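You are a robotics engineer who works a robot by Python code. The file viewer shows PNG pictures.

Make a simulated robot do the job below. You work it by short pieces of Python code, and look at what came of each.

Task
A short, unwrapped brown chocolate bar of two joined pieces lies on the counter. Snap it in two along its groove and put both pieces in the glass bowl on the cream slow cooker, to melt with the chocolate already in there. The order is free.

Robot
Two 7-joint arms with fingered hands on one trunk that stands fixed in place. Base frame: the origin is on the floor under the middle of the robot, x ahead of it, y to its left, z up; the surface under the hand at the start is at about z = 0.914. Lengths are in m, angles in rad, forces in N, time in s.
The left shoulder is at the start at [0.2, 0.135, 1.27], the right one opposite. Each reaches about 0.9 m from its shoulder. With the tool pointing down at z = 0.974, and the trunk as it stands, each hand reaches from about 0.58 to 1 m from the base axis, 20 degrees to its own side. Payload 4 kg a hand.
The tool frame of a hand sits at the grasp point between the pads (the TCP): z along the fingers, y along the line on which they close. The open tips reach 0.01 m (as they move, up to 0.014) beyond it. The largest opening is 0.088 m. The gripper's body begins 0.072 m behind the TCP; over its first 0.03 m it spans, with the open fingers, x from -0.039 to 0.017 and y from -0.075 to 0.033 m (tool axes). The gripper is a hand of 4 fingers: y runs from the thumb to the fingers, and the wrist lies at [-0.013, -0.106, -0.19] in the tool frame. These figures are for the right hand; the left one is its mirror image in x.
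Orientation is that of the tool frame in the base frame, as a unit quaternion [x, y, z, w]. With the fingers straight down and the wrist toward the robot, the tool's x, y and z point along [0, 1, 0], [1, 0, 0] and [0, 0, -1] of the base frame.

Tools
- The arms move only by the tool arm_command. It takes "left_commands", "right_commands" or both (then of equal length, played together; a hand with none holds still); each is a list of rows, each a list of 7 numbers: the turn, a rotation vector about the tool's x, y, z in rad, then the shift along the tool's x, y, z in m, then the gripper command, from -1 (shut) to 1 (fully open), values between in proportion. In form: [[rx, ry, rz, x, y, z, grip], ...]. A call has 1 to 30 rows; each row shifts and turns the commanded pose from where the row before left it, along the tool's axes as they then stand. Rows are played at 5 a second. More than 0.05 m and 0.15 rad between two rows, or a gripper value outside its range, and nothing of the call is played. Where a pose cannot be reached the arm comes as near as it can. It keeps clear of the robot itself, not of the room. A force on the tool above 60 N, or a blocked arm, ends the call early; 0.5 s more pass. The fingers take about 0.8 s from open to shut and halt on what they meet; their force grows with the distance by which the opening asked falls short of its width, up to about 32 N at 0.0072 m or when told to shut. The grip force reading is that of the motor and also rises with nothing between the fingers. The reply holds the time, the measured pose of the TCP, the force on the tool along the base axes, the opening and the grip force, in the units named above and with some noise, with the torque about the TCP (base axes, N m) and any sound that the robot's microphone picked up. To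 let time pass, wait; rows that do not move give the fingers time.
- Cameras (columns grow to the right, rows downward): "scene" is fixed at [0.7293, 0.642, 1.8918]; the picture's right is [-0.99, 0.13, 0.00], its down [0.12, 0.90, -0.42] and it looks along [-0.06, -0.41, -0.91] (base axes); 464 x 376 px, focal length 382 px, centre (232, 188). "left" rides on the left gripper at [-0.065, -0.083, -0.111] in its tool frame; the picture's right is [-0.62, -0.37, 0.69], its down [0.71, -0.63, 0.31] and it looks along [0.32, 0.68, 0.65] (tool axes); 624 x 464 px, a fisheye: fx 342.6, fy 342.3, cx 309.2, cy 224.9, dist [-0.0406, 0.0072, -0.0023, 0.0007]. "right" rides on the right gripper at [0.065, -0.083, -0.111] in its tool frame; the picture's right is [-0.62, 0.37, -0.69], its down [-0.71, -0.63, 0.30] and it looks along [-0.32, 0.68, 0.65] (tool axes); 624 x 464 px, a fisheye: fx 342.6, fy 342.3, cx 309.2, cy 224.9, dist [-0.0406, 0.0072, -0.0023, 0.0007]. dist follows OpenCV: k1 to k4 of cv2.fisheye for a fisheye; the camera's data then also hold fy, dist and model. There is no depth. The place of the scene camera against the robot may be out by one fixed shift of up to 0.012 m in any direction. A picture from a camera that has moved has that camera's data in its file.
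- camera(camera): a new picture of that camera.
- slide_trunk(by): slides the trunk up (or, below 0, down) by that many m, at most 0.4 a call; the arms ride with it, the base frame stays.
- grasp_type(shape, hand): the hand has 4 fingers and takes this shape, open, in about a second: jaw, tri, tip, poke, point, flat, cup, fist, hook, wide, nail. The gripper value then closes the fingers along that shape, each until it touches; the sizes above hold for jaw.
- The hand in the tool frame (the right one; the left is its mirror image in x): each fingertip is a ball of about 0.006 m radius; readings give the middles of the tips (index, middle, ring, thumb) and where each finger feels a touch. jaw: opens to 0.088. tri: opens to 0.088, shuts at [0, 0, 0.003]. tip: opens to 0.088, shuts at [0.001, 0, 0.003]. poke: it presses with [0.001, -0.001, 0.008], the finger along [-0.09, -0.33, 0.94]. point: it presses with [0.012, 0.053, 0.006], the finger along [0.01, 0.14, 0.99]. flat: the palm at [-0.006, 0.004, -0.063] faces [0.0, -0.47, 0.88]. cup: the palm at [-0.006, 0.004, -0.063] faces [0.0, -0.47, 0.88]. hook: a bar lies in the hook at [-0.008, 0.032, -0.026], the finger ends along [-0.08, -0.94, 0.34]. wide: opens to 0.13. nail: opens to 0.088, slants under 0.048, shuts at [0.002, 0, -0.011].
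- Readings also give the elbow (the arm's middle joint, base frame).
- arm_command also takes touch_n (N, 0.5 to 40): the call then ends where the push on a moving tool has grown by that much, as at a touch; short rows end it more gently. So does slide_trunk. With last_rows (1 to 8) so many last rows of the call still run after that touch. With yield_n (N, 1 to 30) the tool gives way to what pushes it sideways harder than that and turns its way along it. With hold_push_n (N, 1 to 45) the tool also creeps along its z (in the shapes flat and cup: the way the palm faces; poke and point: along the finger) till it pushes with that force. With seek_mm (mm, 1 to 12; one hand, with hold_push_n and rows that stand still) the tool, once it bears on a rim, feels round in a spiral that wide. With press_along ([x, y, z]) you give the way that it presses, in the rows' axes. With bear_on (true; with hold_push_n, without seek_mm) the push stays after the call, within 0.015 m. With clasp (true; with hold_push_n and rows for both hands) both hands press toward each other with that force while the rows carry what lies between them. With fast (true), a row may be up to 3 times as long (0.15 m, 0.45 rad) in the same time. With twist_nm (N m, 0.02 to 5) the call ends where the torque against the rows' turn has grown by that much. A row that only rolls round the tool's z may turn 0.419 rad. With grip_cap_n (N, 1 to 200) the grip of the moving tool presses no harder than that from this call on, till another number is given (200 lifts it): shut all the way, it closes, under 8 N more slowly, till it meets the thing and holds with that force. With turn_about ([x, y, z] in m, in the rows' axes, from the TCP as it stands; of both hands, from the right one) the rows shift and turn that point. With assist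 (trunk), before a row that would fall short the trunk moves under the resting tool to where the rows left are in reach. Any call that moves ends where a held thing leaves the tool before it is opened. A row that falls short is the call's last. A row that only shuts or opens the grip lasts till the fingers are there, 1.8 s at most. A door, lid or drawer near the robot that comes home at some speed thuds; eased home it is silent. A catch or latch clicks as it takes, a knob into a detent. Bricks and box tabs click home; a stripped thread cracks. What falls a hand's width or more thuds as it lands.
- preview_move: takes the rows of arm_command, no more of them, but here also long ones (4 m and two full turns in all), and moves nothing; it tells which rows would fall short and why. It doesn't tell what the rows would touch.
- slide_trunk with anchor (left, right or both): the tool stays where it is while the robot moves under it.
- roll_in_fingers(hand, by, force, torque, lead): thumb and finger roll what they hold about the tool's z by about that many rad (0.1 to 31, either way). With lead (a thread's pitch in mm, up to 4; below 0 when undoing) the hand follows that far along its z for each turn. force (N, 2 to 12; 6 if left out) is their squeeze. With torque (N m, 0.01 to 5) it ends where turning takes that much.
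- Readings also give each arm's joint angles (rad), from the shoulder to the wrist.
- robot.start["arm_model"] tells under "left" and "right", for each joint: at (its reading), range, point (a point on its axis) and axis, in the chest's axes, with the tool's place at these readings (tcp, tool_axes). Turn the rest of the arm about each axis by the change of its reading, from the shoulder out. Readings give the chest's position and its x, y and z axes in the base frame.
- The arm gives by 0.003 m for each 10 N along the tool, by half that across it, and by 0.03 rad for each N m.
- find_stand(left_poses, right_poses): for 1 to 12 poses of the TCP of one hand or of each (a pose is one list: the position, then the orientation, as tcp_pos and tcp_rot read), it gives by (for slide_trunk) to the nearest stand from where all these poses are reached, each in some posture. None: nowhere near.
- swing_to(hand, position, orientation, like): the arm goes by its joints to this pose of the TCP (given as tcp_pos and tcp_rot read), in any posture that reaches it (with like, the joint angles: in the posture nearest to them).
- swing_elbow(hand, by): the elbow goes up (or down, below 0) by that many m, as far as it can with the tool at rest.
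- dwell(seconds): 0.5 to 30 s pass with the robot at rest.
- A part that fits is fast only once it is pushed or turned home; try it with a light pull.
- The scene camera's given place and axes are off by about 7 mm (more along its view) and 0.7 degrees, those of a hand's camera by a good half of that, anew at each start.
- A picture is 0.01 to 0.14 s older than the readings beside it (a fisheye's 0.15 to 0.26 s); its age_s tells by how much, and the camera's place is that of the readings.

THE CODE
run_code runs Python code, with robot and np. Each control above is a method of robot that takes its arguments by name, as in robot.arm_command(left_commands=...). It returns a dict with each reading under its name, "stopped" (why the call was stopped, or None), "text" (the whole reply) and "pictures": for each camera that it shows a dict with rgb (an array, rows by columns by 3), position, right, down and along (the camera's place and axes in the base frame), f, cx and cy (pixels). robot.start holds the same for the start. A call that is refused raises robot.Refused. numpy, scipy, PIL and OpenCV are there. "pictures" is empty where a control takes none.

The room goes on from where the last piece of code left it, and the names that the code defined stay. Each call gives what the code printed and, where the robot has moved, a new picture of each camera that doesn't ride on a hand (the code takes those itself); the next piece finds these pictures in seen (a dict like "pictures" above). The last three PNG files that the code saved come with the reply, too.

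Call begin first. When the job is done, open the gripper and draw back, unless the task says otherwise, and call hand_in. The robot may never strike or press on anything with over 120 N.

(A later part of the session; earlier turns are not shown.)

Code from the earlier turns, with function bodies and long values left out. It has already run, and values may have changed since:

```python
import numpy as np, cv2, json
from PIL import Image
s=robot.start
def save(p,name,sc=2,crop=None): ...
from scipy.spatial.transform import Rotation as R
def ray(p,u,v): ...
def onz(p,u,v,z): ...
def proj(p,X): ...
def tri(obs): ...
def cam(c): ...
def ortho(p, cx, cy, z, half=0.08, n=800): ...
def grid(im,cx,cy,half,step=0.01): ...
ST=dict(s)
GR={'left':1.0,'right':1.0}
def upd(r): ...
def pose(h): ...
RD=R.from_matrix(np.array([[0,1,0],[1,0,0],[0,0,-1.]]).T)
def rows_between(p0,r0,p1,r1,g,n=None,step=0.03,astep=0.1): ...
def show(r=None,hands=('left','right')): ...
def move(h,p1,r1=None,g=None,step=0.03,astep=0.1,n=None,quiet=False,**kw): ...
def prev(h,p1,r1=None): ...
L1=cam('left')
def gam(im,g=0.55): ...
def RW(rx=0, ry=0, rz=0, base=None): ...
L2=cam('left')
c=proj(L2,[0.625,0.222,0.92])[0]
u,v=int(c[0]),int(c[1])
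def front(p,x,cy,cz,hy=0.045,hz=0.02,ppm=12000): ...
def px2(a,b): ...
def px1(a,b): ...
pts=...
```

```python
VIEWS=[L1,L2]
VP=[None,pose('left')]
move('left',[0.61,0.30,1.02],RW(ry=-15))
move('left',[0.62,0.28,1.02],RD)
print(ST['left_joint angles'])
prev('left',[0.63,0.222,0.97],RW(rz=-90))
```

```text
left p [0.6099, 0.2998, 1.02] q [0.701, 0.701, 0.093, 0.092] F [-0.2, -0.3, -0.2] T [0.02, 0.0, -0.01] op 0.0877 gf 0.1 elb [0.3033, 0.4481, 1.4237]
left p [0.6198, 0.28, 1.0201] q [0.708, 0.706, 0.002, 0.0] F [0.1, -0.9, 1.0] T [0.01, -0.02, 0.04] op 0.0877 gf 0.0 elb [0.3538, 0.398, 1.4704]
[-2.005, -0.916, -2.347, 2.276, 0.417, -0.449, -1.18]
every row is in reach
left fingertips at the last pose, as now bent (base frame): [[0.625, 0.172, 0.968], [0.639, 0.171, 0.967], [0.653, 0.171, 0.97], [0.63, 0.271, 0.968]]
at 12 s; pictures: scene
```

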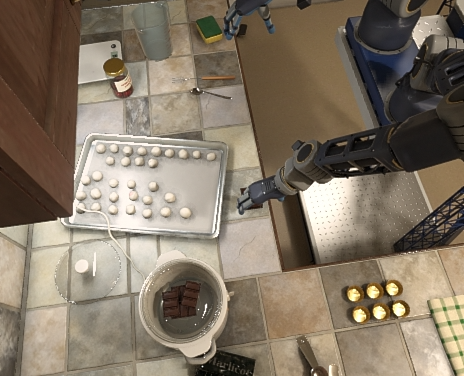

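```python
def snap(h='left'):
    upd(robot.dwell(seconds=0.5))
    r=robot.camera(camera=h);p=r['pictures'][h]
    p['tp'],p['tr']=pose(h)
    return p
def cropbar(p,name,X=(0.63,0.222,0.922),w=90,sc=5):
    c=proj(p,X)[0];u,v=int(c[0]),int(c[1]);u0,v0=max(u-w,0),max(v-w,0)
    save(gam(p['rgb']),name,sc,(u0,v0,u+w,v+w));print(name,'origin',u0,v0,'scale',sc);return u0,v0,sc
move('left',[0.61,0.27,0.99],RW(rz=-30)); L3=snap()
move('left',[0.63,0.25,0.98],RW(rz=-60)); L4=snap()
move('left',[0.65,0.24,0.98],RW(rz=-90)); L5=snap()
print(ST['left_joint angles'])
o3=cropbar(L3,'a.png');o4=cropbar(L4,'b.png');o5=cropbar(L5,'c.png')
```

```text
left p [0.6104, 0.2677, 0.9897] q [0.865, 0.501, -0.004, 0.001] F [-0.2, 0.2, -0.6] T [0.04, 0.0, 0.0] op 0.0877 gf 0.1 elb [0.3433, 0.4238, 1.4312]
left p [0.6309, 0.2519, 0.9801] q [0.967, 0.256, 0.002, 0.001] F [-1.0, -0.3, -0.9] T [-0.01, 0.03, 0.01] op 0.0877 gf 0.1 elb [0.3798, 0.417, 1.4089]
left p [0.648, 0.2407, 0.9801] q [1.0, -0.002, 0.0, -0.001] F [-0.3, -0.2, 0.5] T [0.01, 0.01, 0.03] op 0.0877 gf 0.1 elb [0.4088, 0.4187, 1.3545]
[-2.117, -1.271, -2.225, 1.658, -0.417, 0.822, -1.71]
a.png origin 308 138 scale 5
b.png origin 294 169 scale 5
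c.png origin 306 172 scale 5
at 19 s; pictures: scene, a.png, b.png, c.png
```

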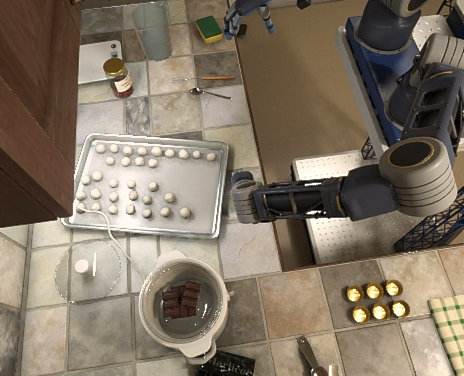

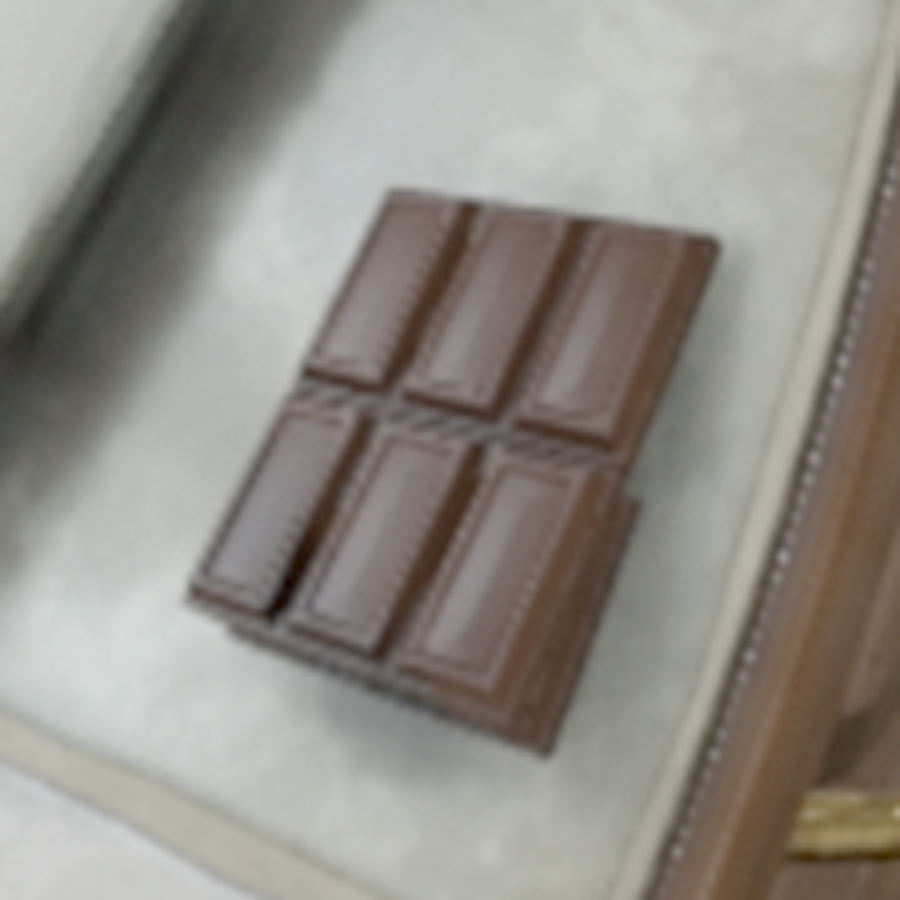

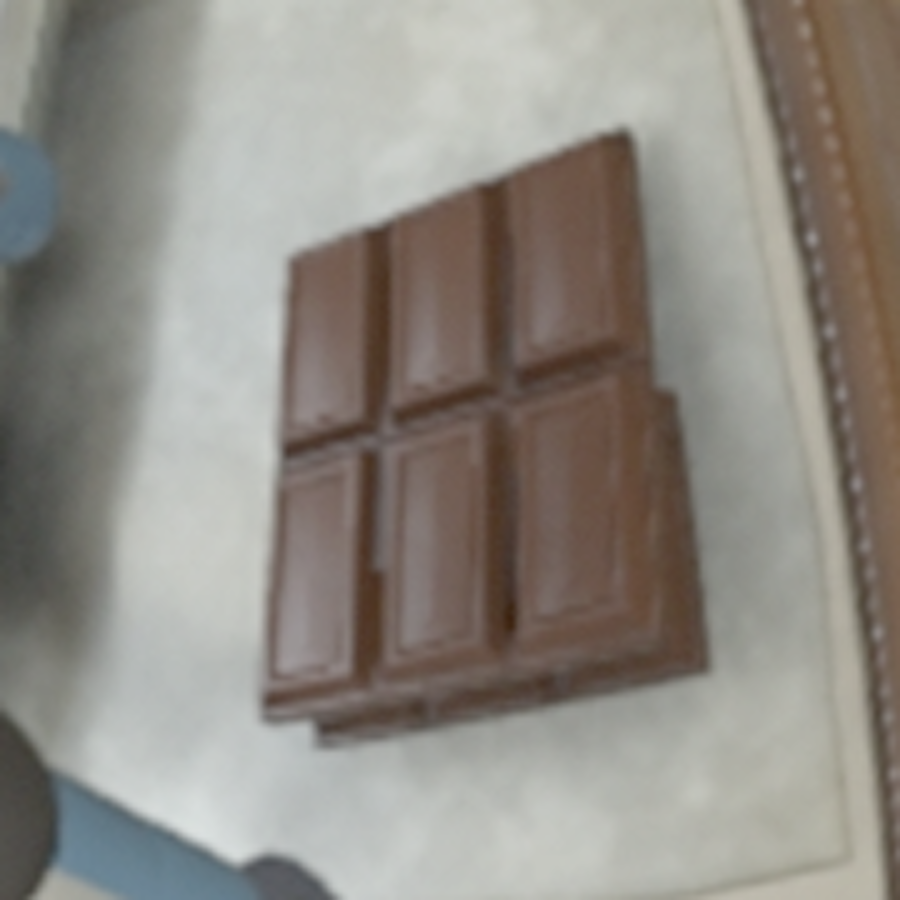

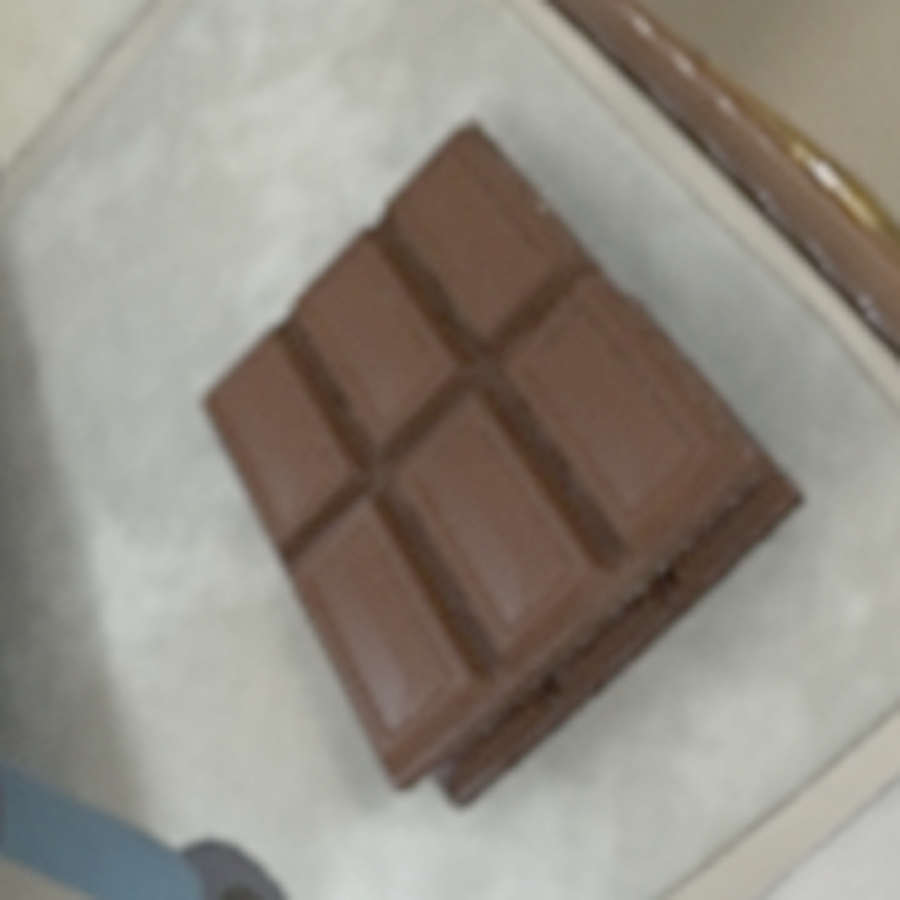

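```python
from scipy.optimize import least_squares
def pxo(o,a,b): return (o[0]+(a+.5)/o[2]-.5,o[1]+(b+.5)/o[2]-.5)
o1=(370,115,7);o2=(444,133,7)
V=[(L1,o1),(L2,o2),(L3,o3),(L4,o4),(L5,o5)]
OB={'A':{0:(400,908),1:(333,1005),2:(548,757),3:(710,672),4:(804,498)},
'B':{2:(228,636),3:(318,749),4:(462,808)},
'C':{0:(527,97),1:(607,160),2:(390,190),3:(291,259),4:(203,401)},
'D':{0:(890,382),1:(962,292),2:(722,243)},
'E':{0:(648,655),1:(665,655),2:(641,505),3:(677,394)},
'F':{2:(186,602),3:(264,722),4:(400,790)}}
def corr(p,c):
    M=np.stack([p['right'],p['down'],p['along']],1)
    q=dict(p);q['position']=p['position']+M@c[:3]
    M2=M@R.from_rotvec(c[3:6]).as_matrix()
    q['right'],q['down'],q['along']=M2[:,0],M2[:,1],M2[:,2];return q
keys=list(OB)
X0=np.array([tri([(V[i][0],*pxo(V[i][1],*uv)) for i,uv in OB[k].items()])[0] for k in keys]);print(X0.round(4))
def res(x,zp):
    c=x[:6];X=x[6:].reshape(-1,3);out=[]
    for j,k in enumerate(keys):
        for i,uv in OB[k].items(): out+=list((proj(corr(V[i][0],c),X[j])[0]-pxo(V[i][1],*uv))/0.8)
        if zp and k in 'ABDE': out.append((X[j,2]-0.914)/0.001)
    return np.r_[out,c[:3]/0.003,c[3:]/0.006]
for zp in(0,1):
    f=least_squares(res,np.r_[np.zeros(6),X0.ravel()],args=(zp,))
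    print(f.x[:6].round(4),np.sqrt(np.mean(f.fun**2)));print(dict(zip(keys,f.x[6:].reshape(-1,3).round(4).tolist())))
CAL={'left':f.x[:6]}
```

```text
[[0.6027 0.2552 0.9192]
 [0.6549 0.2544 0.9202]
 [0.6529 0.1894 0.9232]
 [0.6045 0.1882 0.9167]
 [0.6024 0.2228 0.9191]
 [0.6556 0.252  0.9302]]
[-0.0015  0.0026 -0.0043 -0.0007  0.0055 -0.0015] 0.6345220234994935
{'A': [0.6038, 0.2572, 0.9136], 'B': [0.6581, 0.257, 0.9151], 'C': [0.6561, 0.1884, 0.9178], 'D': [0.6037, 0.1876, 0.9128], 'E': [0.6031, 0.2234, 0.9137], 'F': [0.6588, 0.2545, 0.9256]}
[-0.0015  0.0023 -0.0038 -0.0021  0.0061 -0.0022] 0.6269210010865692
{'A': [0.6037, 0.2571, 0.9139], 'B': [0.6583, 0.2568, 0.9144], 'C': [0.6559, 0.1886, 0.918], 'D': [0.6033, 0.188, 0.9135], 'E': [0.603, 0.2235, 0.9141], 'F': [0.6586, 0.2544, 0.9256]}
at 19 s; pictures: none, as the robot has not moved
```

```python
def cs(h='left'):
    p=snap(h);return corr(p,CAL[h]) if h in CAL else p
def tips(h='left'):
    p,r=pose(h);t=np.array(ST[h+'_fingertips']);return (p+r.apply(t)).round(4)
def grip(h,g,n=3,**kw):
    GR[h]=g;r=upd(robot.arm_command(**{h+'_commands':[[0,0,0,0,0,0,float(g)]]*n},**kw));show(r,(h,));return r
def gv(w): return 2*w/0.088-1
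r=grip('left',gv(0.038));print(r['text'])
move('left',[0.629,0.2215,0.955],RW(rz=-90,rx=4))
print(tips(),ST['left_joint angles'])
P=cs();save(gam(P['rgb'],0.7),'left.png',2)
```

```text
left p [0.6481, 0.2408, 0.9801] q [1.0, 0.0, 0.0, -0.002] F [0.4, -0.2, -0.6] T [-0.01, 0.0, -0.02] op 0.0364 gf 0.1 elb [0.4088, 0.4187, 1.3545]
time_s: 21.3
left_tcp_pos: [0.6481, 0.2408, 0.9801]
left_tcp_rot: [1.0, 0.0, 0.0, -0.002]
left_force: [0.4, -0.2, -0.6]
left_mean force: [0.03, -0.04, 0.06]
left_ft_torque: [-0.01, 0.0, -0.02]
left_opening: 0.0364
left_gripper_force: 0.1
left_shape: jaw
left_fingertips: [[-0.0053, 0.0249, 0.0042], [0.0093, 0.0248, 0.0033], [0.0228, 0.0258, 0.0004], [-0.0001, -0.025, 0.0035]]
left_joint angles: [-2.115, -1.271, -2.225, 1.658, -0.417, 0.822, -1.71]
left_elbow: [0.4088, 0.4187, 1.3545]
right_tcp_pos: [0.5987, -0.051, 1.2517]
right_tcp_rot: [0.707, 0.708, -0.001, 0.0]
right_force: [-0.2, 1.2, -1.0]
right_mean force: [0.15, -0.16, 0.07]
right_ft_torque: [-0.02, 0.04, -0.01]
right_opening: 0.0873
right_gripper_force: 0.0
right_shape: jaw
right_fingertips: [[0.0046, 0.049, 0.0022], [-0.0091, 0.0498, 0.0032], [-0.0231, 0.0502, -0.0001], [0.0003, -0.0501, 0.0011]]
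right_joint angles: [-0.387, 0.005, -0.15, 2.306, -0.63, 0.243, 0.808]
right_elbow: [0.2393, -0.1279, 1.6288]
left joints allow a turn about the tool's z of: [0.524, -2.443]
trunk travel left (down, up): [-0.725, 0.045]
chest position: [0.2022, -0.0002, 1.2697]
chest axes: [[1.0, 0.0, -0.0014], [0.0, 1.0, -0.0004], [0.0014, 0.0004, 1.0]]
left p [0.6295, 0.2198, 0.9548] q [0.999, 0.0, 0.036, 0.001] F [-0.2, -0.8, -0.7] T [0.0, -0.03, 0.02] op 0.0367 gf 0.1 elb [0.4001, 0.4292, 1.3511]
[[0.6245 0.1949 0.9503]
 [0.639  0.195  0.9522]
 [0.6523 0.194  0.9561]
 [0.6292 0.2454 0.9515]] [-2.091, -1.283, -2.26, 1.791, -0.447, 0.641, -1.742]
at 23 s; pictures: scene, left.png
```

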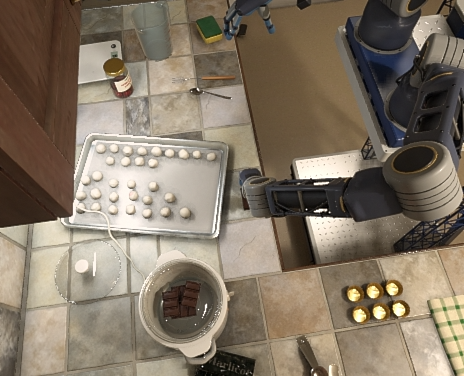

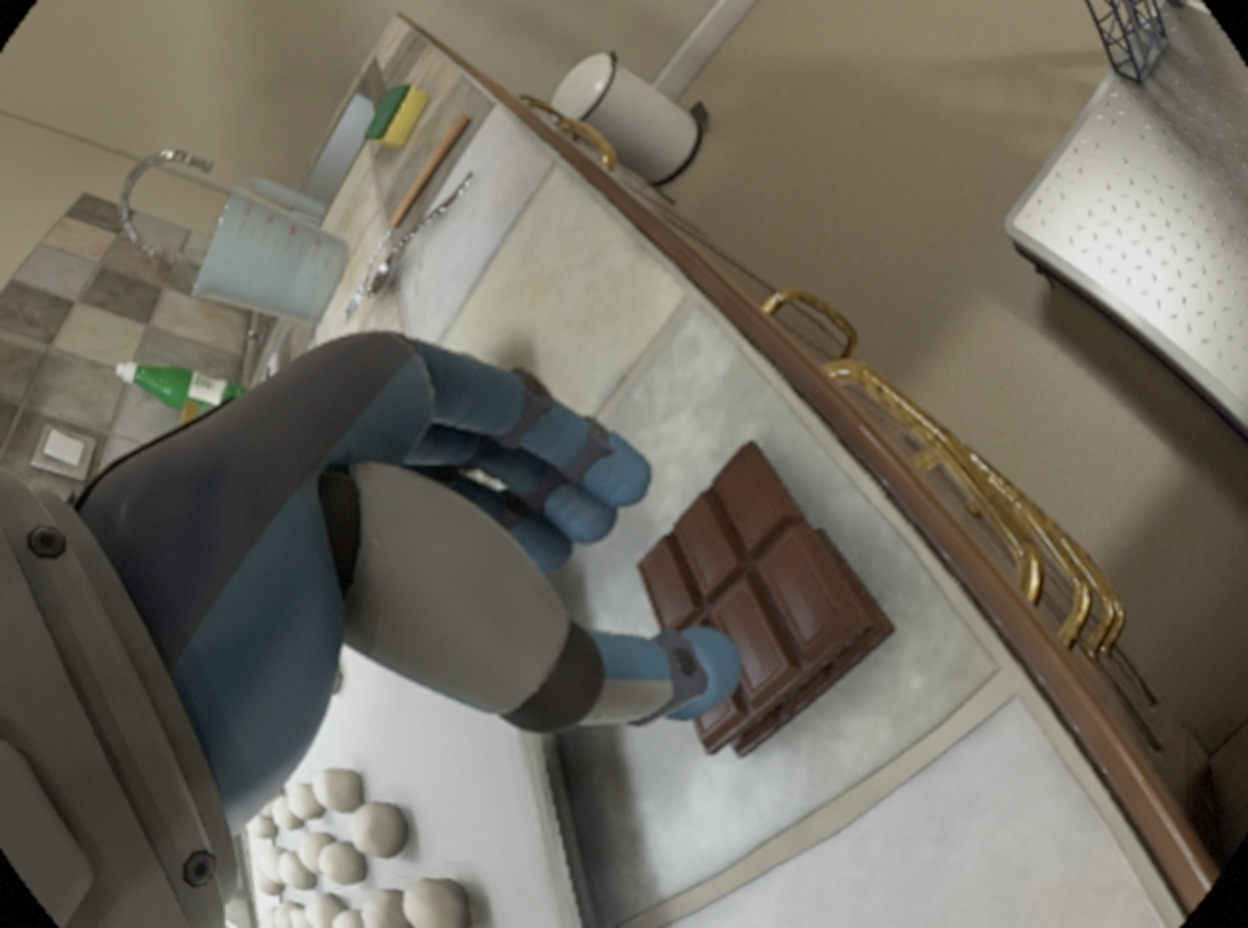

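```python
def rw(ax,d): return R.from_euler(ax,d,degrees=True)
RP=rw('x',4)*rw('y',2)*RW(rz=-90)
move('left',[0.629,0.2213,0.943],RP)
upd(robot.dwell(seconds=0.5));print(tips())
def shift(h,d,n=1,**kw):
    p,r=pose(h);v=r.inv().apply(np.array(d,float)/n)
    rr=upd(robot.arm_command(**{h+'_commands':[[0,0,0,*map(float,v),float(GR[h])]]*n},**kw));show(rr,(h,));return rr
P=cs();save(gam(P['rgb'],0.7),'a.png',4,(260,180,480,420))
```

```text
left p [0.6295, 0.2221, 0.9433] q [0.999, -0.001, -0.017, -0.032] F [-0.2, 0.3, -0.7] T [0.04, -0.01, 0.01] op 0.0367 gf 0.0 elb [0.42, 0.4125, 1.3468]
[[0.624  0.1972 0.9376]
 [0.6386 0.1973 0.938 ]
 [0.6522 0.1961 0.9404]
 [0.629  0.2476 0.9417]]
at 24 s; pictures: scene, a.png
```

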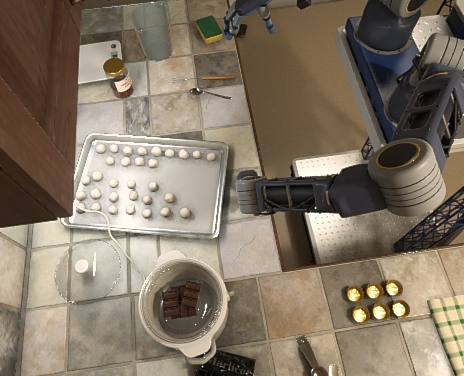

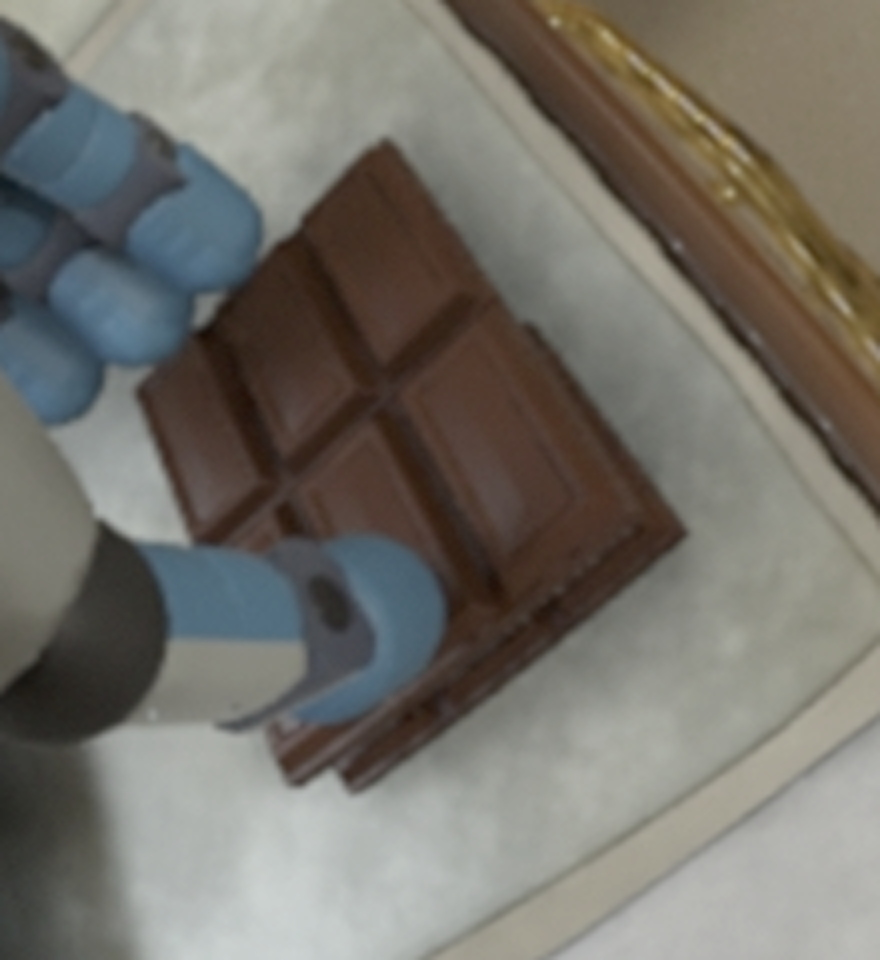

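```python
r=shift('left',[0,-0.0005,-0.014],n=10,touch_n=3)
print(r['text'][:900]);print(tips())
P=cs();save(gam(P['rgb'],0.7),'a.png',4,(260,180,480,420))
```

```text
STOPPED stopped in row 7 (left hand): the force on the tool changed by as much as was asked; the commanded pose now lies on the row's line, as far along as the tool got
left p [0.6294, 0.2206, 0.9358] q [0.999, -0.001, -0.016, -0.032] F [-0.6, 0.8, 0.6] T [0.02, 0.01, 0.01] op 0.0367 gf 0.1 elb [0.4184, 0.4165, 1.3399]
time_s: 26.4
left_tcp_pos: [0.6294, 0.2206, 0.9358]
left_tcp_rot: [0.999, -0.001, -0.016, -0.032]
left_force: [-0.6, 0.8, 0.6]
left_ft_torque: [0.02, 0.01, 0.01]
left_opening: 0.0367
left_gripper_force: 0.1
left_shape: jaw
left_fingertips: [[-0.0053, 0.0249, 0.0042], [0.0086, 0.025, 0.0026], [0.0228, 0.0258, 0.0004], [-0.0005, -0.0256, 0.0032]]
left_joint angles: [-2.159, -1.309, -2.283, 1.724, -0.536, 0.712, -1.602]
left_elbow: [0.4184, 0.4165, 1.3399]
right_tcp_pos: [0.5988, -0.051, 1.2517]
right_tcp_rot: [0.707, 0.708, -0.001, 0.0]
right_force: [0.2, -0.1, 0.1]
right_ft_torque: [0.05, 0.0, -0.01]
right_opening: 0.0873
right_gripper_force: 0.0
right_shape: jaw
right_fingertips: [[0.0046, 0.049, 0.0022], [-0.0091, 0.0498, 0.0032], [-0.0231, 0.0502, -0.0001], [0.0003, -0.0501, 0.0011]]
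right_joint angles: [-0.387, 0.003, -0.148, 2.304, -0.623, 0.246, 0.801]
right_elbow: [0.238, -0.1302, 
[[0.6239 0.196  0.9302]
 [0.6378 0.1958 0.9313]
 [0.6521 0.1949 0.933 ]
 [0.6289 0.2464 0.9343]]
at 27 s; pictures: scene, a.png
```

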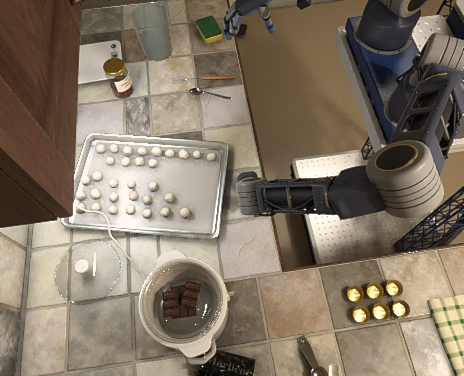

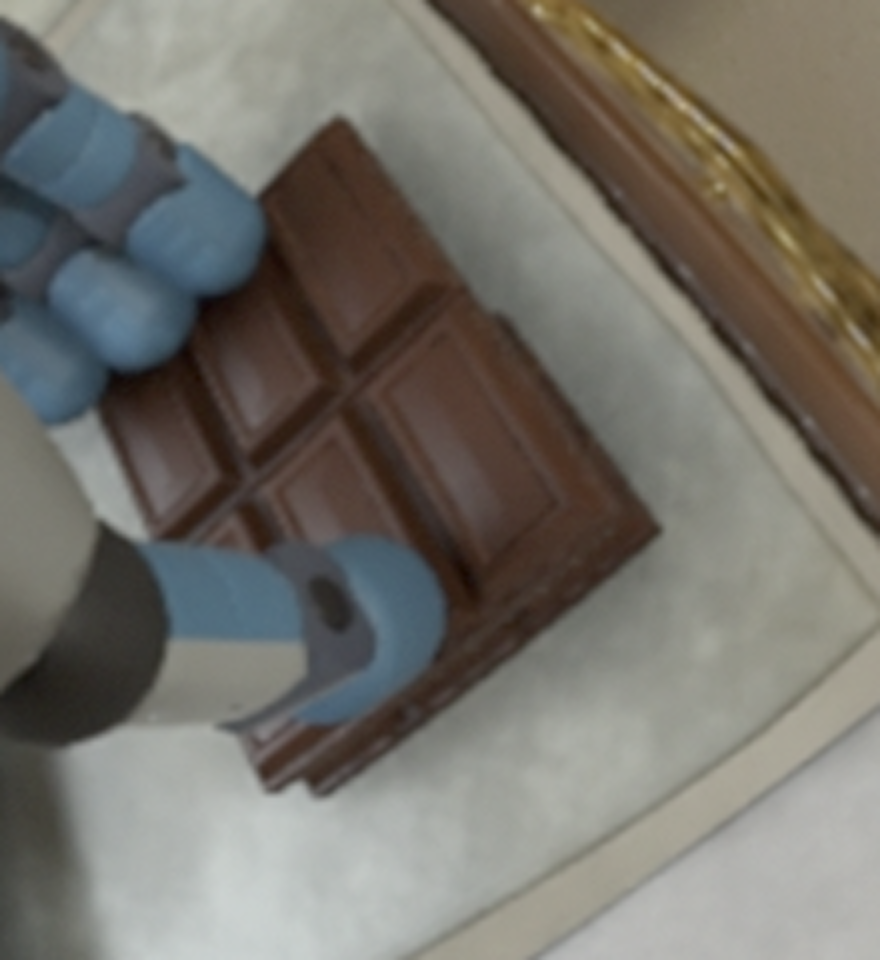

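```python
BASEK=set(s.keys())
def extra(r): return {k:v for k,v in r.items() if k not in BASEK and k not in('left_mean force','right_mean force') and 'joints allow' not in k}
def pstep(h,dz):
    p,r=pose(h);v=r.inv().apply([0,0,-dz]);g=float(GR[h])
    rr=upd(robot.arm_command(**{h+'_commands':[[0,0,0,*map(float,v),g]]+[[0,0,0,0,0,0,g]]*3}))
    print(rr[h+'_tcp_pos'],rr.get(h+'_mean force'),rr[h+'_ft_torque'],rr[h+'_opening'],tips(h)[[0,1,3],1:].ravel(),rr['stopped'],extra(rr))
    return rr
fl=0
for i in range(8):
    r=pstep('left',0.001);fz=r.get('left_mean force',r['left_force'])[2]
    if r['stopped'] or fz<fl-2 or fz>25 or any('sound' in k for k in r):break
    fl=fz
P=cs();save(gam(P['rgb'],0.7),'a.png',4,(260,180,480,420))
```

```text
[0.6294, 0.2208, 0.9356] [0.11, -0.61, 1.87] [-0.03, -0.01, -0.01] 0.0368 [0.1962 0.93   0.196  0.9311 0.2466 0.9341] None {'left_touch': [None, [0.0127, 0.0237, 0.0108], None, [-0.0033, -0.0288, 0.0094]]}
[0.6294, 0.2202, 0.9354] [0.17, -0.34, 4.93] [-0.01, -0.02, 0.01] 0.0373 [0.1956 0.9298 0.1954 0.9309 0.246  0.9339] None {'left_touch': [None, [0.0114, 0.0245, 0.0099], None, [-0.0028, -0.0287, 0.0098]]}
[0.6294, 0.2219, 0.9358] [-0.67, -0.4, 7.64] [-0.01, -0.03, 0.01] 0.0395 [0.198  0.931  0.1971 0.9313 0.2484 0.9346] None {'left_touch': [None, [0.0121, 0.0243, 0.0103], None, [-0.0029, -0.0295, 0.0103]]}
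[0.6295, 0.2219, 0.936] [-0.78, -0.35, 7.78] [0.01, -0.03, -0.02] 0.0378 [0.1968 0.931  0.1971 0.9315 0.2487 0.9344] None {'left_touch': [[-0.0077, 0.0269, 0.0094], [0.0116, 0.0246, 0.0102], None, [-0.0029, -0.0293, 0.0099]]}
[0.6295, 0.2212, 0.9354] [-1.99, 0.24, 10.93] [0.04, -0.01, -0.03] 0.0385 [0.1969 0.9306 0.1964 0.9309 0.248  0.9338] None {'left_touch': [None, [0.0126, 0.0237, 0.01], None, [-0.003, -0.0288, 0.0101]]}
[0.6299, 0.2213, 0.9358] [-2.03, 0.27, 14.04] [0.0, -0.05, 0.03] 0.036 [0.196  0.93   0.1968 0.9296 0.2481 0.9343] None {'left_touch': [None, [0.0124, 0.0239, 0.0105], None, [-0.0028, -0.0289, 0.0094]]}
[0.6296, 0.2215, 0.9352] [-1.45, 0.35, 15.36] [0.02, -0.01, 0.03] 0.0386 [0.1961 0.9294 0.1965 0.9304 0.2475 0.9345] None {'left_touch': [[-0.0081, 0.027, 0.0103], [0.0108, 0.0242, 0.0095], None, [-0.003, -0.0285, 0.0098]]}
[0.6297, 0.2211, 0.9354] [-1.05, 0.11, 17.94] [0.06, -0.04, 0.05] 0.0371 [0.1957 0.9296 0.1961 0.9306 0.2468 0.9342] None {'left_touch': [[-0.0082, 0.0264, 0.0103], [0.0111, 0.0241, 0.0095], None, [-0.0028, -0.0297, 0.0094]]}
at 36 s; pictures: scene, a.png
```

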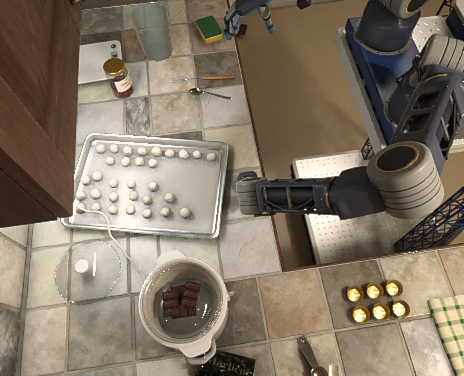

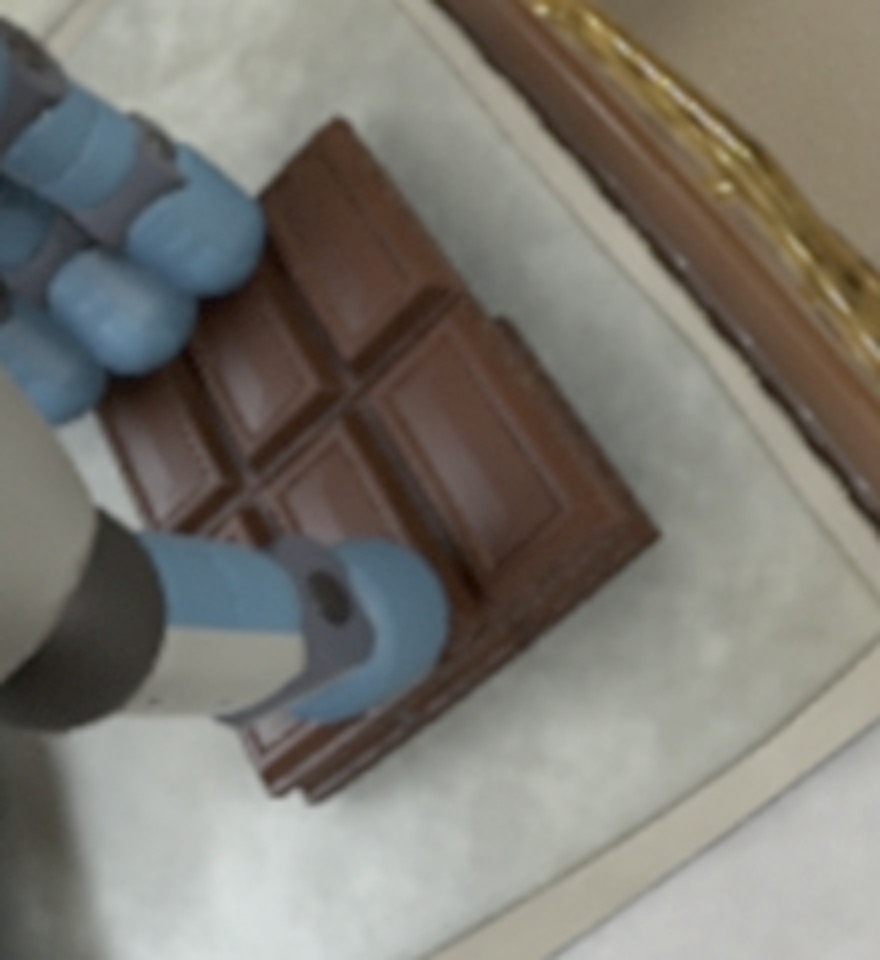

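```python
for i in range(10):
    r=pstep('left',0.001);fz=r.get('left_mean force',r['left_force'])[2]
    if r['stopped'] or fz<fl-2 or fz>39 or any('sound' in k for k in r):break
    fl=fz
P=cs();save(gam(P['rgb'],0.7),'a.png',4,(260,180,480,420))
```

```text
[0.6299, 0.221, 0.9356] [-1.31, 0.39, 19.82] [0.05, -0.06, 0.02] 0.0365 [0.1956 0.9298 0.196  0.9308 0.2467 0.9344] None {'left_touch': [None, [0.0109, 0.0236, 0.0103], None, [-0.0029, -0.0286, 0.0098]]}
[0.63, 0.2209, 0.9352] [-1.42, 0.83, 22.11] [0.1, -0.09, 0.03] 0.0382 [0.1962 0.9302 0.196  0.9303 0.2465 0.9346] None {'left_touch': [None, [0.0115, 0.0239, 0.0102], None, [-0.0022, -0.0295, 0.0098]]}
[0.6298, 0.2207, 0.9351] [-2.5, 1.18, 25.25] [0.03, -0.05, -0.05] 0.0384 [0.196  0.93   0.1958 0.9302 0.2463 0.9345] None {'left_touch': [None, [0.0112, 0.0235, 0.0092], None, [-0.0026, -0.0283, 0.01]]}
[0.6291, 0.2201, 0.9356] [-2.76, 0.94, 27.46] [0.1, -0.05, 0.01] 0.0386 [0.1954 0.9305 0.1952 0.9307 0.2458 0.9346] None {'left_touch': [None, [0.0105, 0.0234, 0.0081], None, [-0.0032, -0.0286, 0.01]]}
[0.6292, 0.2204, 0.9358] [-3.04, 0.73, 29.8] [0.12, -0.12, 0.01] 0.0381 [0.1957 0.9307 0.1955 0.9309 0.2461 0.9348] None {'left_touch': [None, [0.0112, 0.0235, 0.0099], None, [-0.003, -0.0286, 0.0096]]}
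[0.6292, 0.22, 0.9359] [-3.54, 1.54, 32.62] [0.11, -0.07, -0.03] 0.0377 [0.1953 0.9308 0.1951 0.931  0.2457 0.9349] None {'left_touch': [None, [0.0118, 0.0234, 0.0097], None, [-0.0031, -0.029, 0.0102]]}
[0.6295, 0.2203, 0.9357] [-3.54, 2.08, 34.57] [0.16, -0.06, 0.0] 0.0383 [0.1957 0.9306 0.1954 0.9308 0.2463 0.9351] None {'left_touch': [[-0.0075, 0.0278, 0.0095], [0.011, 0.0236, 0.0103], None, [-0.0023, -0.0297, 0.0096]]}
[0.6294, 0.2196, 0.9357] [-4.58, 2.12, 37.53] [0.21, -0.08, -0.03] 0.0385 [0.1956 0.9312 0.196  0.9308 0.246  0.9341] None {'left_touch': [None, [0.011, 0.023, 0.009], None, [-0.0023, -0.0301, 0.0104]]}
[0.6296, 0.22, 0.9357] [-4.63, 1.82, 39.43] [0.15, -0.11, 0.02] 0.0385 [0.196  0.9312 0.1959 0.9307 0.2465 0.9358] None {'left_touch': [[-0.0076, 0.0271, 0.0107], [0.0112, 0.0238, 0.0089], None, [-0.0034, -0.0287, 0.01]]}
at 46 s; pictures: scene, a.png
```

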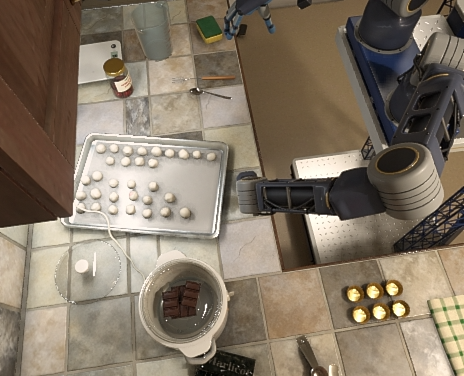

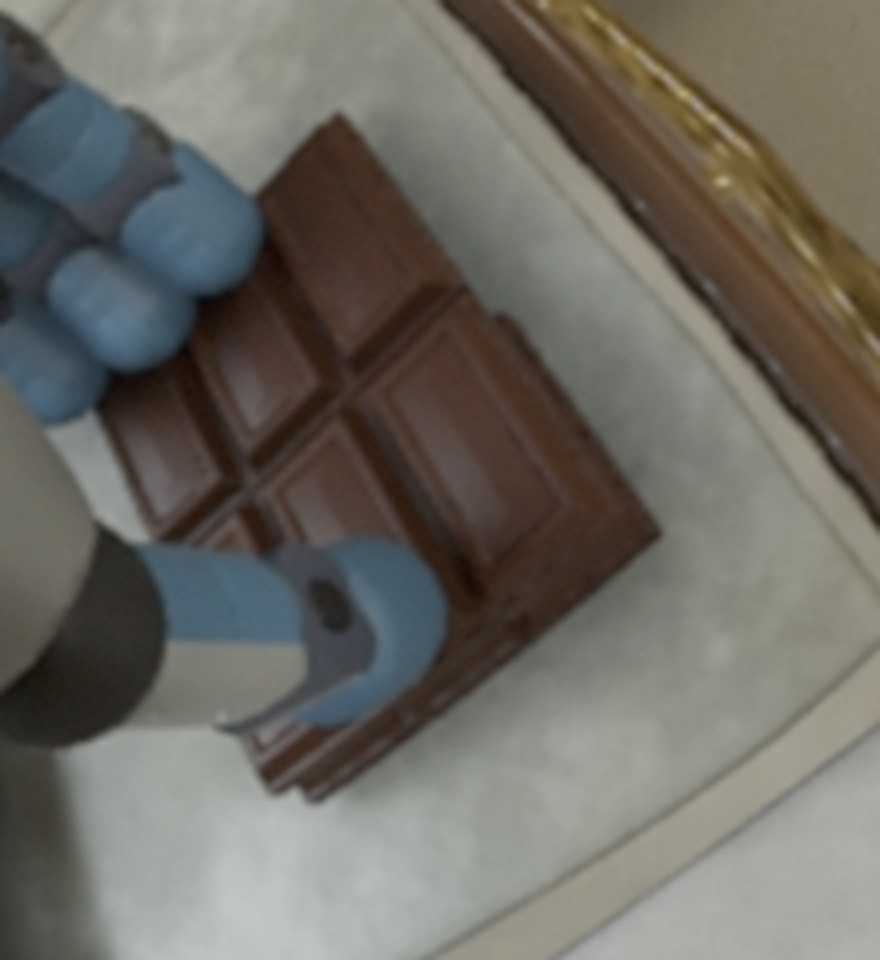

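```python
fl=fz
for i in range(8):
    r=pstep('left',0.001);fz=r.get('left_mean force',r['left_force'])[2]
    if r['stopped'] or fz<fl-2 or fz>53 or any('sound' in k for k in r):break
    fl=fz
P=cs();save(gam(P['rgb'],0.7),'a.png',4,(260,180,480,420))
```

```text
[0.6294, 0.2203, 0.9357] [-5.4, 1.83, 42.35] [0.16, -0.1, -0.02] 0.0383 [0.1968 0.9313 0.1962 0.9308 0.2468 0.9344] None {'left_touch': [None, [0.011, 0.0238, 0.0089], None, [-0.0029, -0.0294, 0.0103]]}
[0.6296, 0.2199, 0.9356] [-5.14, 2.97, 43.96] [0.21, -0.07, 0.0] 0.0387 [0.1954 0.9299 0.1958 0.9306 0.2463 0.9345] None {'left_touch': [[-0.0074, 0.0274, 0.0111], [0.0116, 0.0234, 0.01], None, [-0.0024, -0.0288, 0.009]]}
[0.6294, 0.2201, 0.9357] [-4.28, 2.63, 46.76] [0.23, -0.09, -0.02] 0.0382 [0.1956 0.9314 0.196  0.9307 0.2465 0.9346] None {'left_touch': [[-0.0079, 0.0269, 0.0099], [0.0108, 0.0241, 0.0092], None, [-0.0028, -0.0285, 0.011]]}
[0.6304, 0.2198, 0.9356] [-5.8, 2.98, 49.93] [0.24, -0.06, -0.05] 0.0371 [0.1956 0.93   0.1955 0.9306 0.246  0.9346] None {'left_touch': [[-0.0072, 0.0267, 0.0098], [0.0114, 0.0228, 0.0104], None, [-0.003, -0.0294, 0.01]]}
[0.6302, 0.2193, 0.9352] [-4.66, 2.79, 51.0] [0.23, -0.03, -0.04] 0.0381 [0.1955 0.9307 0.1945 0.9301 0.2451 0.9353] None {'left_touch': [[-0.0073, 0.0271, 0.0095], [0.0107, 0.0238, 0.0087], None, [-0.0033, -0.0286, 0.0111]]}
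[0.6302, 0.2188, 0.9352] [-4.56, 3.68, 54.08] [0.27, -0.1, -0.08] 0.0385 [0.195  0.9307 0.194  0.9301 0.2453 0.9356] None {'left_touch': [[-0.0086, 0.0262, 0.0098], [0.0116, 0.0246, 0.0102], None, [-0.0026, -0.0293, 0.0101]]}
at 54 s; pictures: scene, a.png
```

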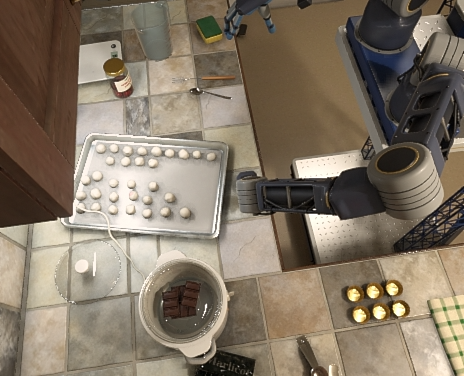

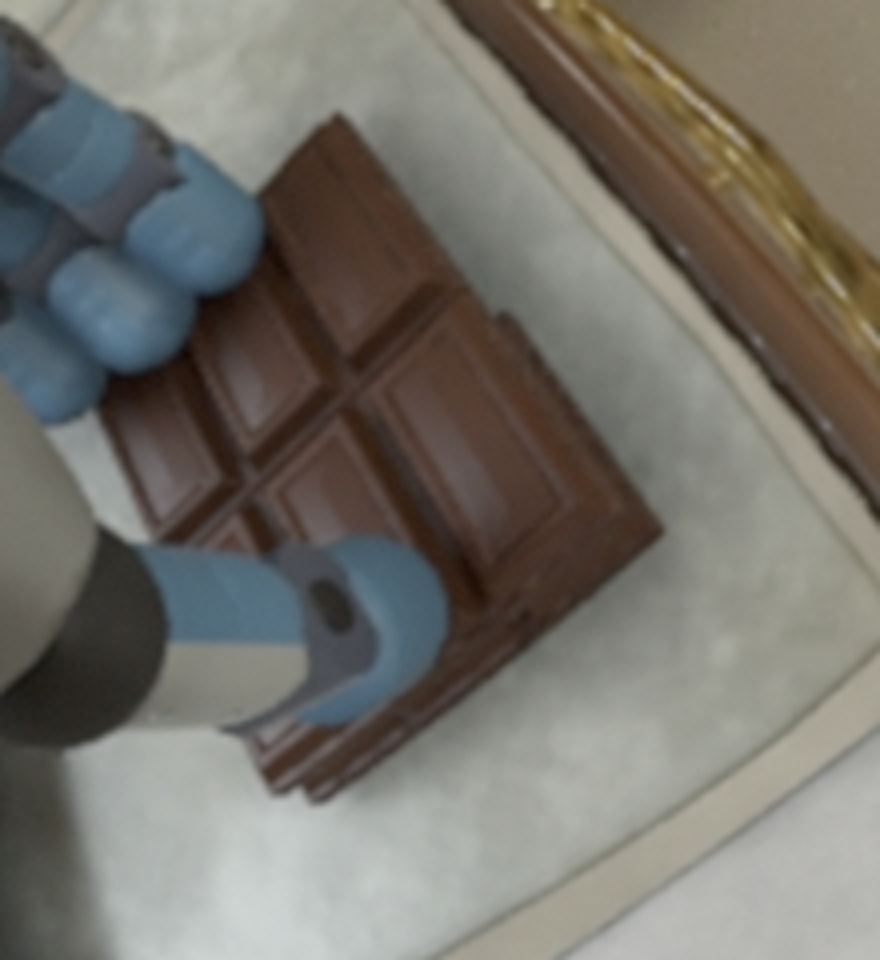

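```python
print(ST['left_joint angles'],ST['left_elbow'],ST['chest position'],ST['chest axes'],ST['left_tcp_rot'])
r=shift('left',[0,0,0.026],n=13);print(ST['left_joint angles'],ST['chest position'],extra(r))
r=shift('left',[0,0,0.03],n=4);print(extra(r))
P=cs();save(gam(P['rgb'],0.7),'a.png',4,(260,160,480,400))
```

```text
[-2.155, -1.33, -2.262, 1.721, -0.59, 0.712, -1.56] [0.4191, 0.4184, 1.3339] [0.1984, -0.0, 1.2705] [[1.0, 0.0, 0.0], [0.0, 1.0, -0.0001], [0.0, 0.0001, 1.0]] [0.999, -0.001, -0.011, -0.037]
left p [0.6285, 0.2198, 0.9397] q [0.999, -0.001, -0.019, -0.035] F [-0.1, -0.8, -0.7] T [-0.01, 0.02, 0.01] op 0.0371 gf 0.0 elb [0.4163, 0.4161, 1.3339]
[-2.145, -1.323, -2.251, 1.728, -0.586, 0.728, -1.555] [0.2016, 0.0007, 1.2698] {}
left p [0.6281, 0.2207, 0.9698] q [0.999, -0.001, -0.019, -0.035] F [-0.5, -0.1, 0.7] T [0.02, 0.03, -0.02] op 0.0371 gf 0.1 elb [0.4103, 0.4173, 1.3575]
{}
at 59 s; pictures: scene, a.png
```

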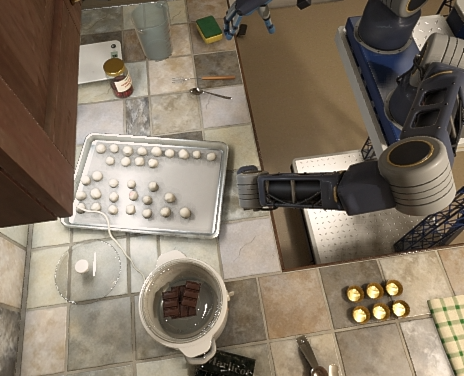

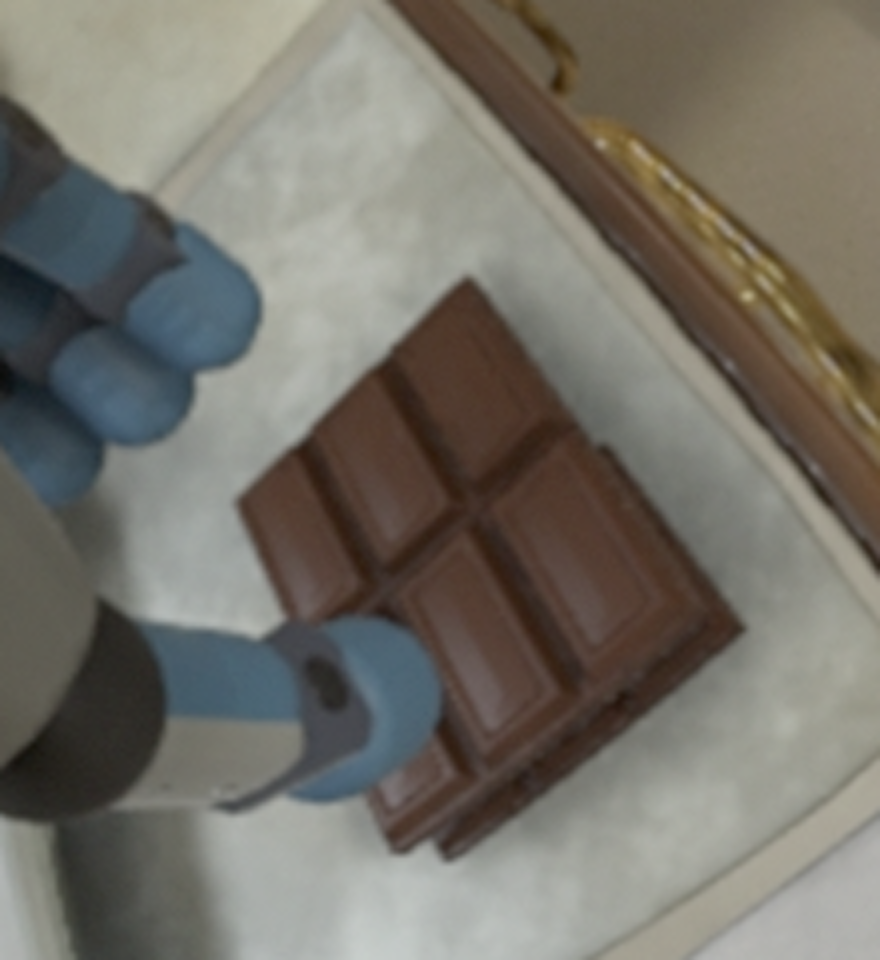

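```python
move('left',[0.62,0.27,1.0],RW(rz=-75))
r=upd(robot.grasp_type(shape='poke',hand='left'));print(r['left_fingertips'],r['left_opening'])
r=upd(robot.grasp_type(shape='poke',hand='right'));print(r['right_fingertips'],r['right_opening'])
def pokeR(h,yaw,lean=0):
    f=np.array([-0.09 if h=='right' else 0.09,-0.33,0.94]);f/=np.linalg.norm(f)
    a=RD.apply(f);b=np.array([0,0,-1.]);ax=np.cross(a,b);T=R.from_rotvec(ax/np.linalg.norm(ax)*np.arccos(a@b))
    return rw('z',yaw)*rw('y',-lean)*T*RD
RL=pokeR('left',-65,-5);RR=pokeR('right',65,-5)
for h,Rr,p in(('left',RL,[0.631,0.25,0.96]),('right',RR,[0.631,0.192,0.96])):
    sx=1 if h=='right' else -1
    print(h,'wrist',(p+Rr.apply([-0.013*sx,-0.106,-0.19])).round(3),'cam',(p+Rr.apply([0.065*sx,-0.083,-0.111])).round(3))
    prev(h,p,Rr)
```

```text
left p [0.6229, 0.2706, 0.9991] q [0.991, 0.131, 0.002, 0.001] F [0.1, 0.0, 1.1] T [0.02, 0.01, 0.02] op 0.0371 gf 0.1 elb [0.3484, 0.4489, 1.3678]
[[-0.0019, 0.0071, 0.0037], [0.008, -0.0023, -0.0372], [0.0203, -0.0054, -0.043], [-0.0081, 0.0006, -0.0329]] 0.0
[[0.0005, 0.0039, 0.0031], [-0.0079, -0.0012, -0.0376], [-0.021, -0.0066, -0.0437], [0.0091, 0.0012, -0.0319]] 0.0
left wrist [0.594 0.398 1.116] cam [0.534 0.324 1.053]
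every row is in reach
left fingertips at the last pose, as now bent (base frame): [[0.627, 0.248, 0.958], [0.634, 0.266, 0.997], [0.644, 0.275, 1.001], [0.622, 0.259, 0.993]]
right wrist [0.594 0.044 1.116] cam [0.534 0.118 1.053]
every row is in reach
right fingertips at the last pose, as now bent (base frame): [[0.633, 0.196, 0.958], [0.636, 0.176, 0.995], [0.647, 0.166, 0.998], [0.624, 0.188, 0.992]]
at 63 s; pictures: scene
```

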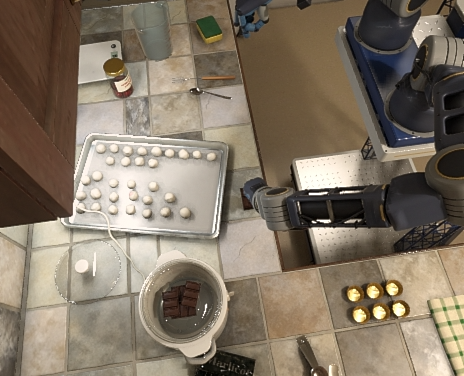

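```python
GR['left']=GR['right']=1.0
move('left',[0.631,0.262,0.965],RL)
move('right',[0.62,0.05,1.08],pokeR('right',35,-5))
move('right',[0.631,0.17,0.965],RR)
upd(robot.dwell(seconds=0.5))
for h in('left','right'):print(ST[h+'_fingertips'],tips(h)[0],ST[h+'_joint angles'])
PL=cs();PR=cs('right');save(gam(PL['rgb'],0.7),'left.png',2);save(gam(PR['rgb'],0.8),'right.png',2)
```

```text
left p [0.6296, 0.2616, 0.9658] q [0.967, 0.217, -0.017, 0.128] F [1.4, 0.1, -0.1] T [0.01, -0.01, 0.01] op 0.0 gf 0.0 elb [0.3245, 0.4738, 1.2877]
right p [0.6217, 0.0499, 1.079] q [0.461, 0.877, 0.133, 0.015] F [-0.4, -0.5, 0.0] T [-0.01, 0.01, 0.03] op 0.0 gf 0.0 elb [0.3838, 0.0737, 1.5006]
right p [0.6279, 0.1685, 0.9648] q [0.216, 0.968, 0.128, -0.018] F [-0.2, -0.3, -0.1] T [0.0, -0.01, -0.03] op 0.0 gf 0.1 elb [0.4304, 0.1171, 1.3846]
[[-0.0016, 0.0, 0.0032], [0.0072, -0.0029, -0.0402], [0.021, -0.0059, -0.0467], [-0.0049, -0.0029, -0.0336]] [0.6277 0.2605 0.9628] [-1.834, -1.463, -2.122, 1.726, -0.374, 0.684, -1.55]
[[0.0024, 0.0009, 0.0026], [-0.0073, -0.0038, -0.0396], [-0.0214, -0.0058, -0.0463], [0.0051, -0.0035, -0.0349]] [0.6263 0.1708 0.963 ] [-0.892, 1.162, -0.628, 1.946, -0.864, -1.197, 0.691]
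at 70 s; pictures: scene, left.png, right.png
```

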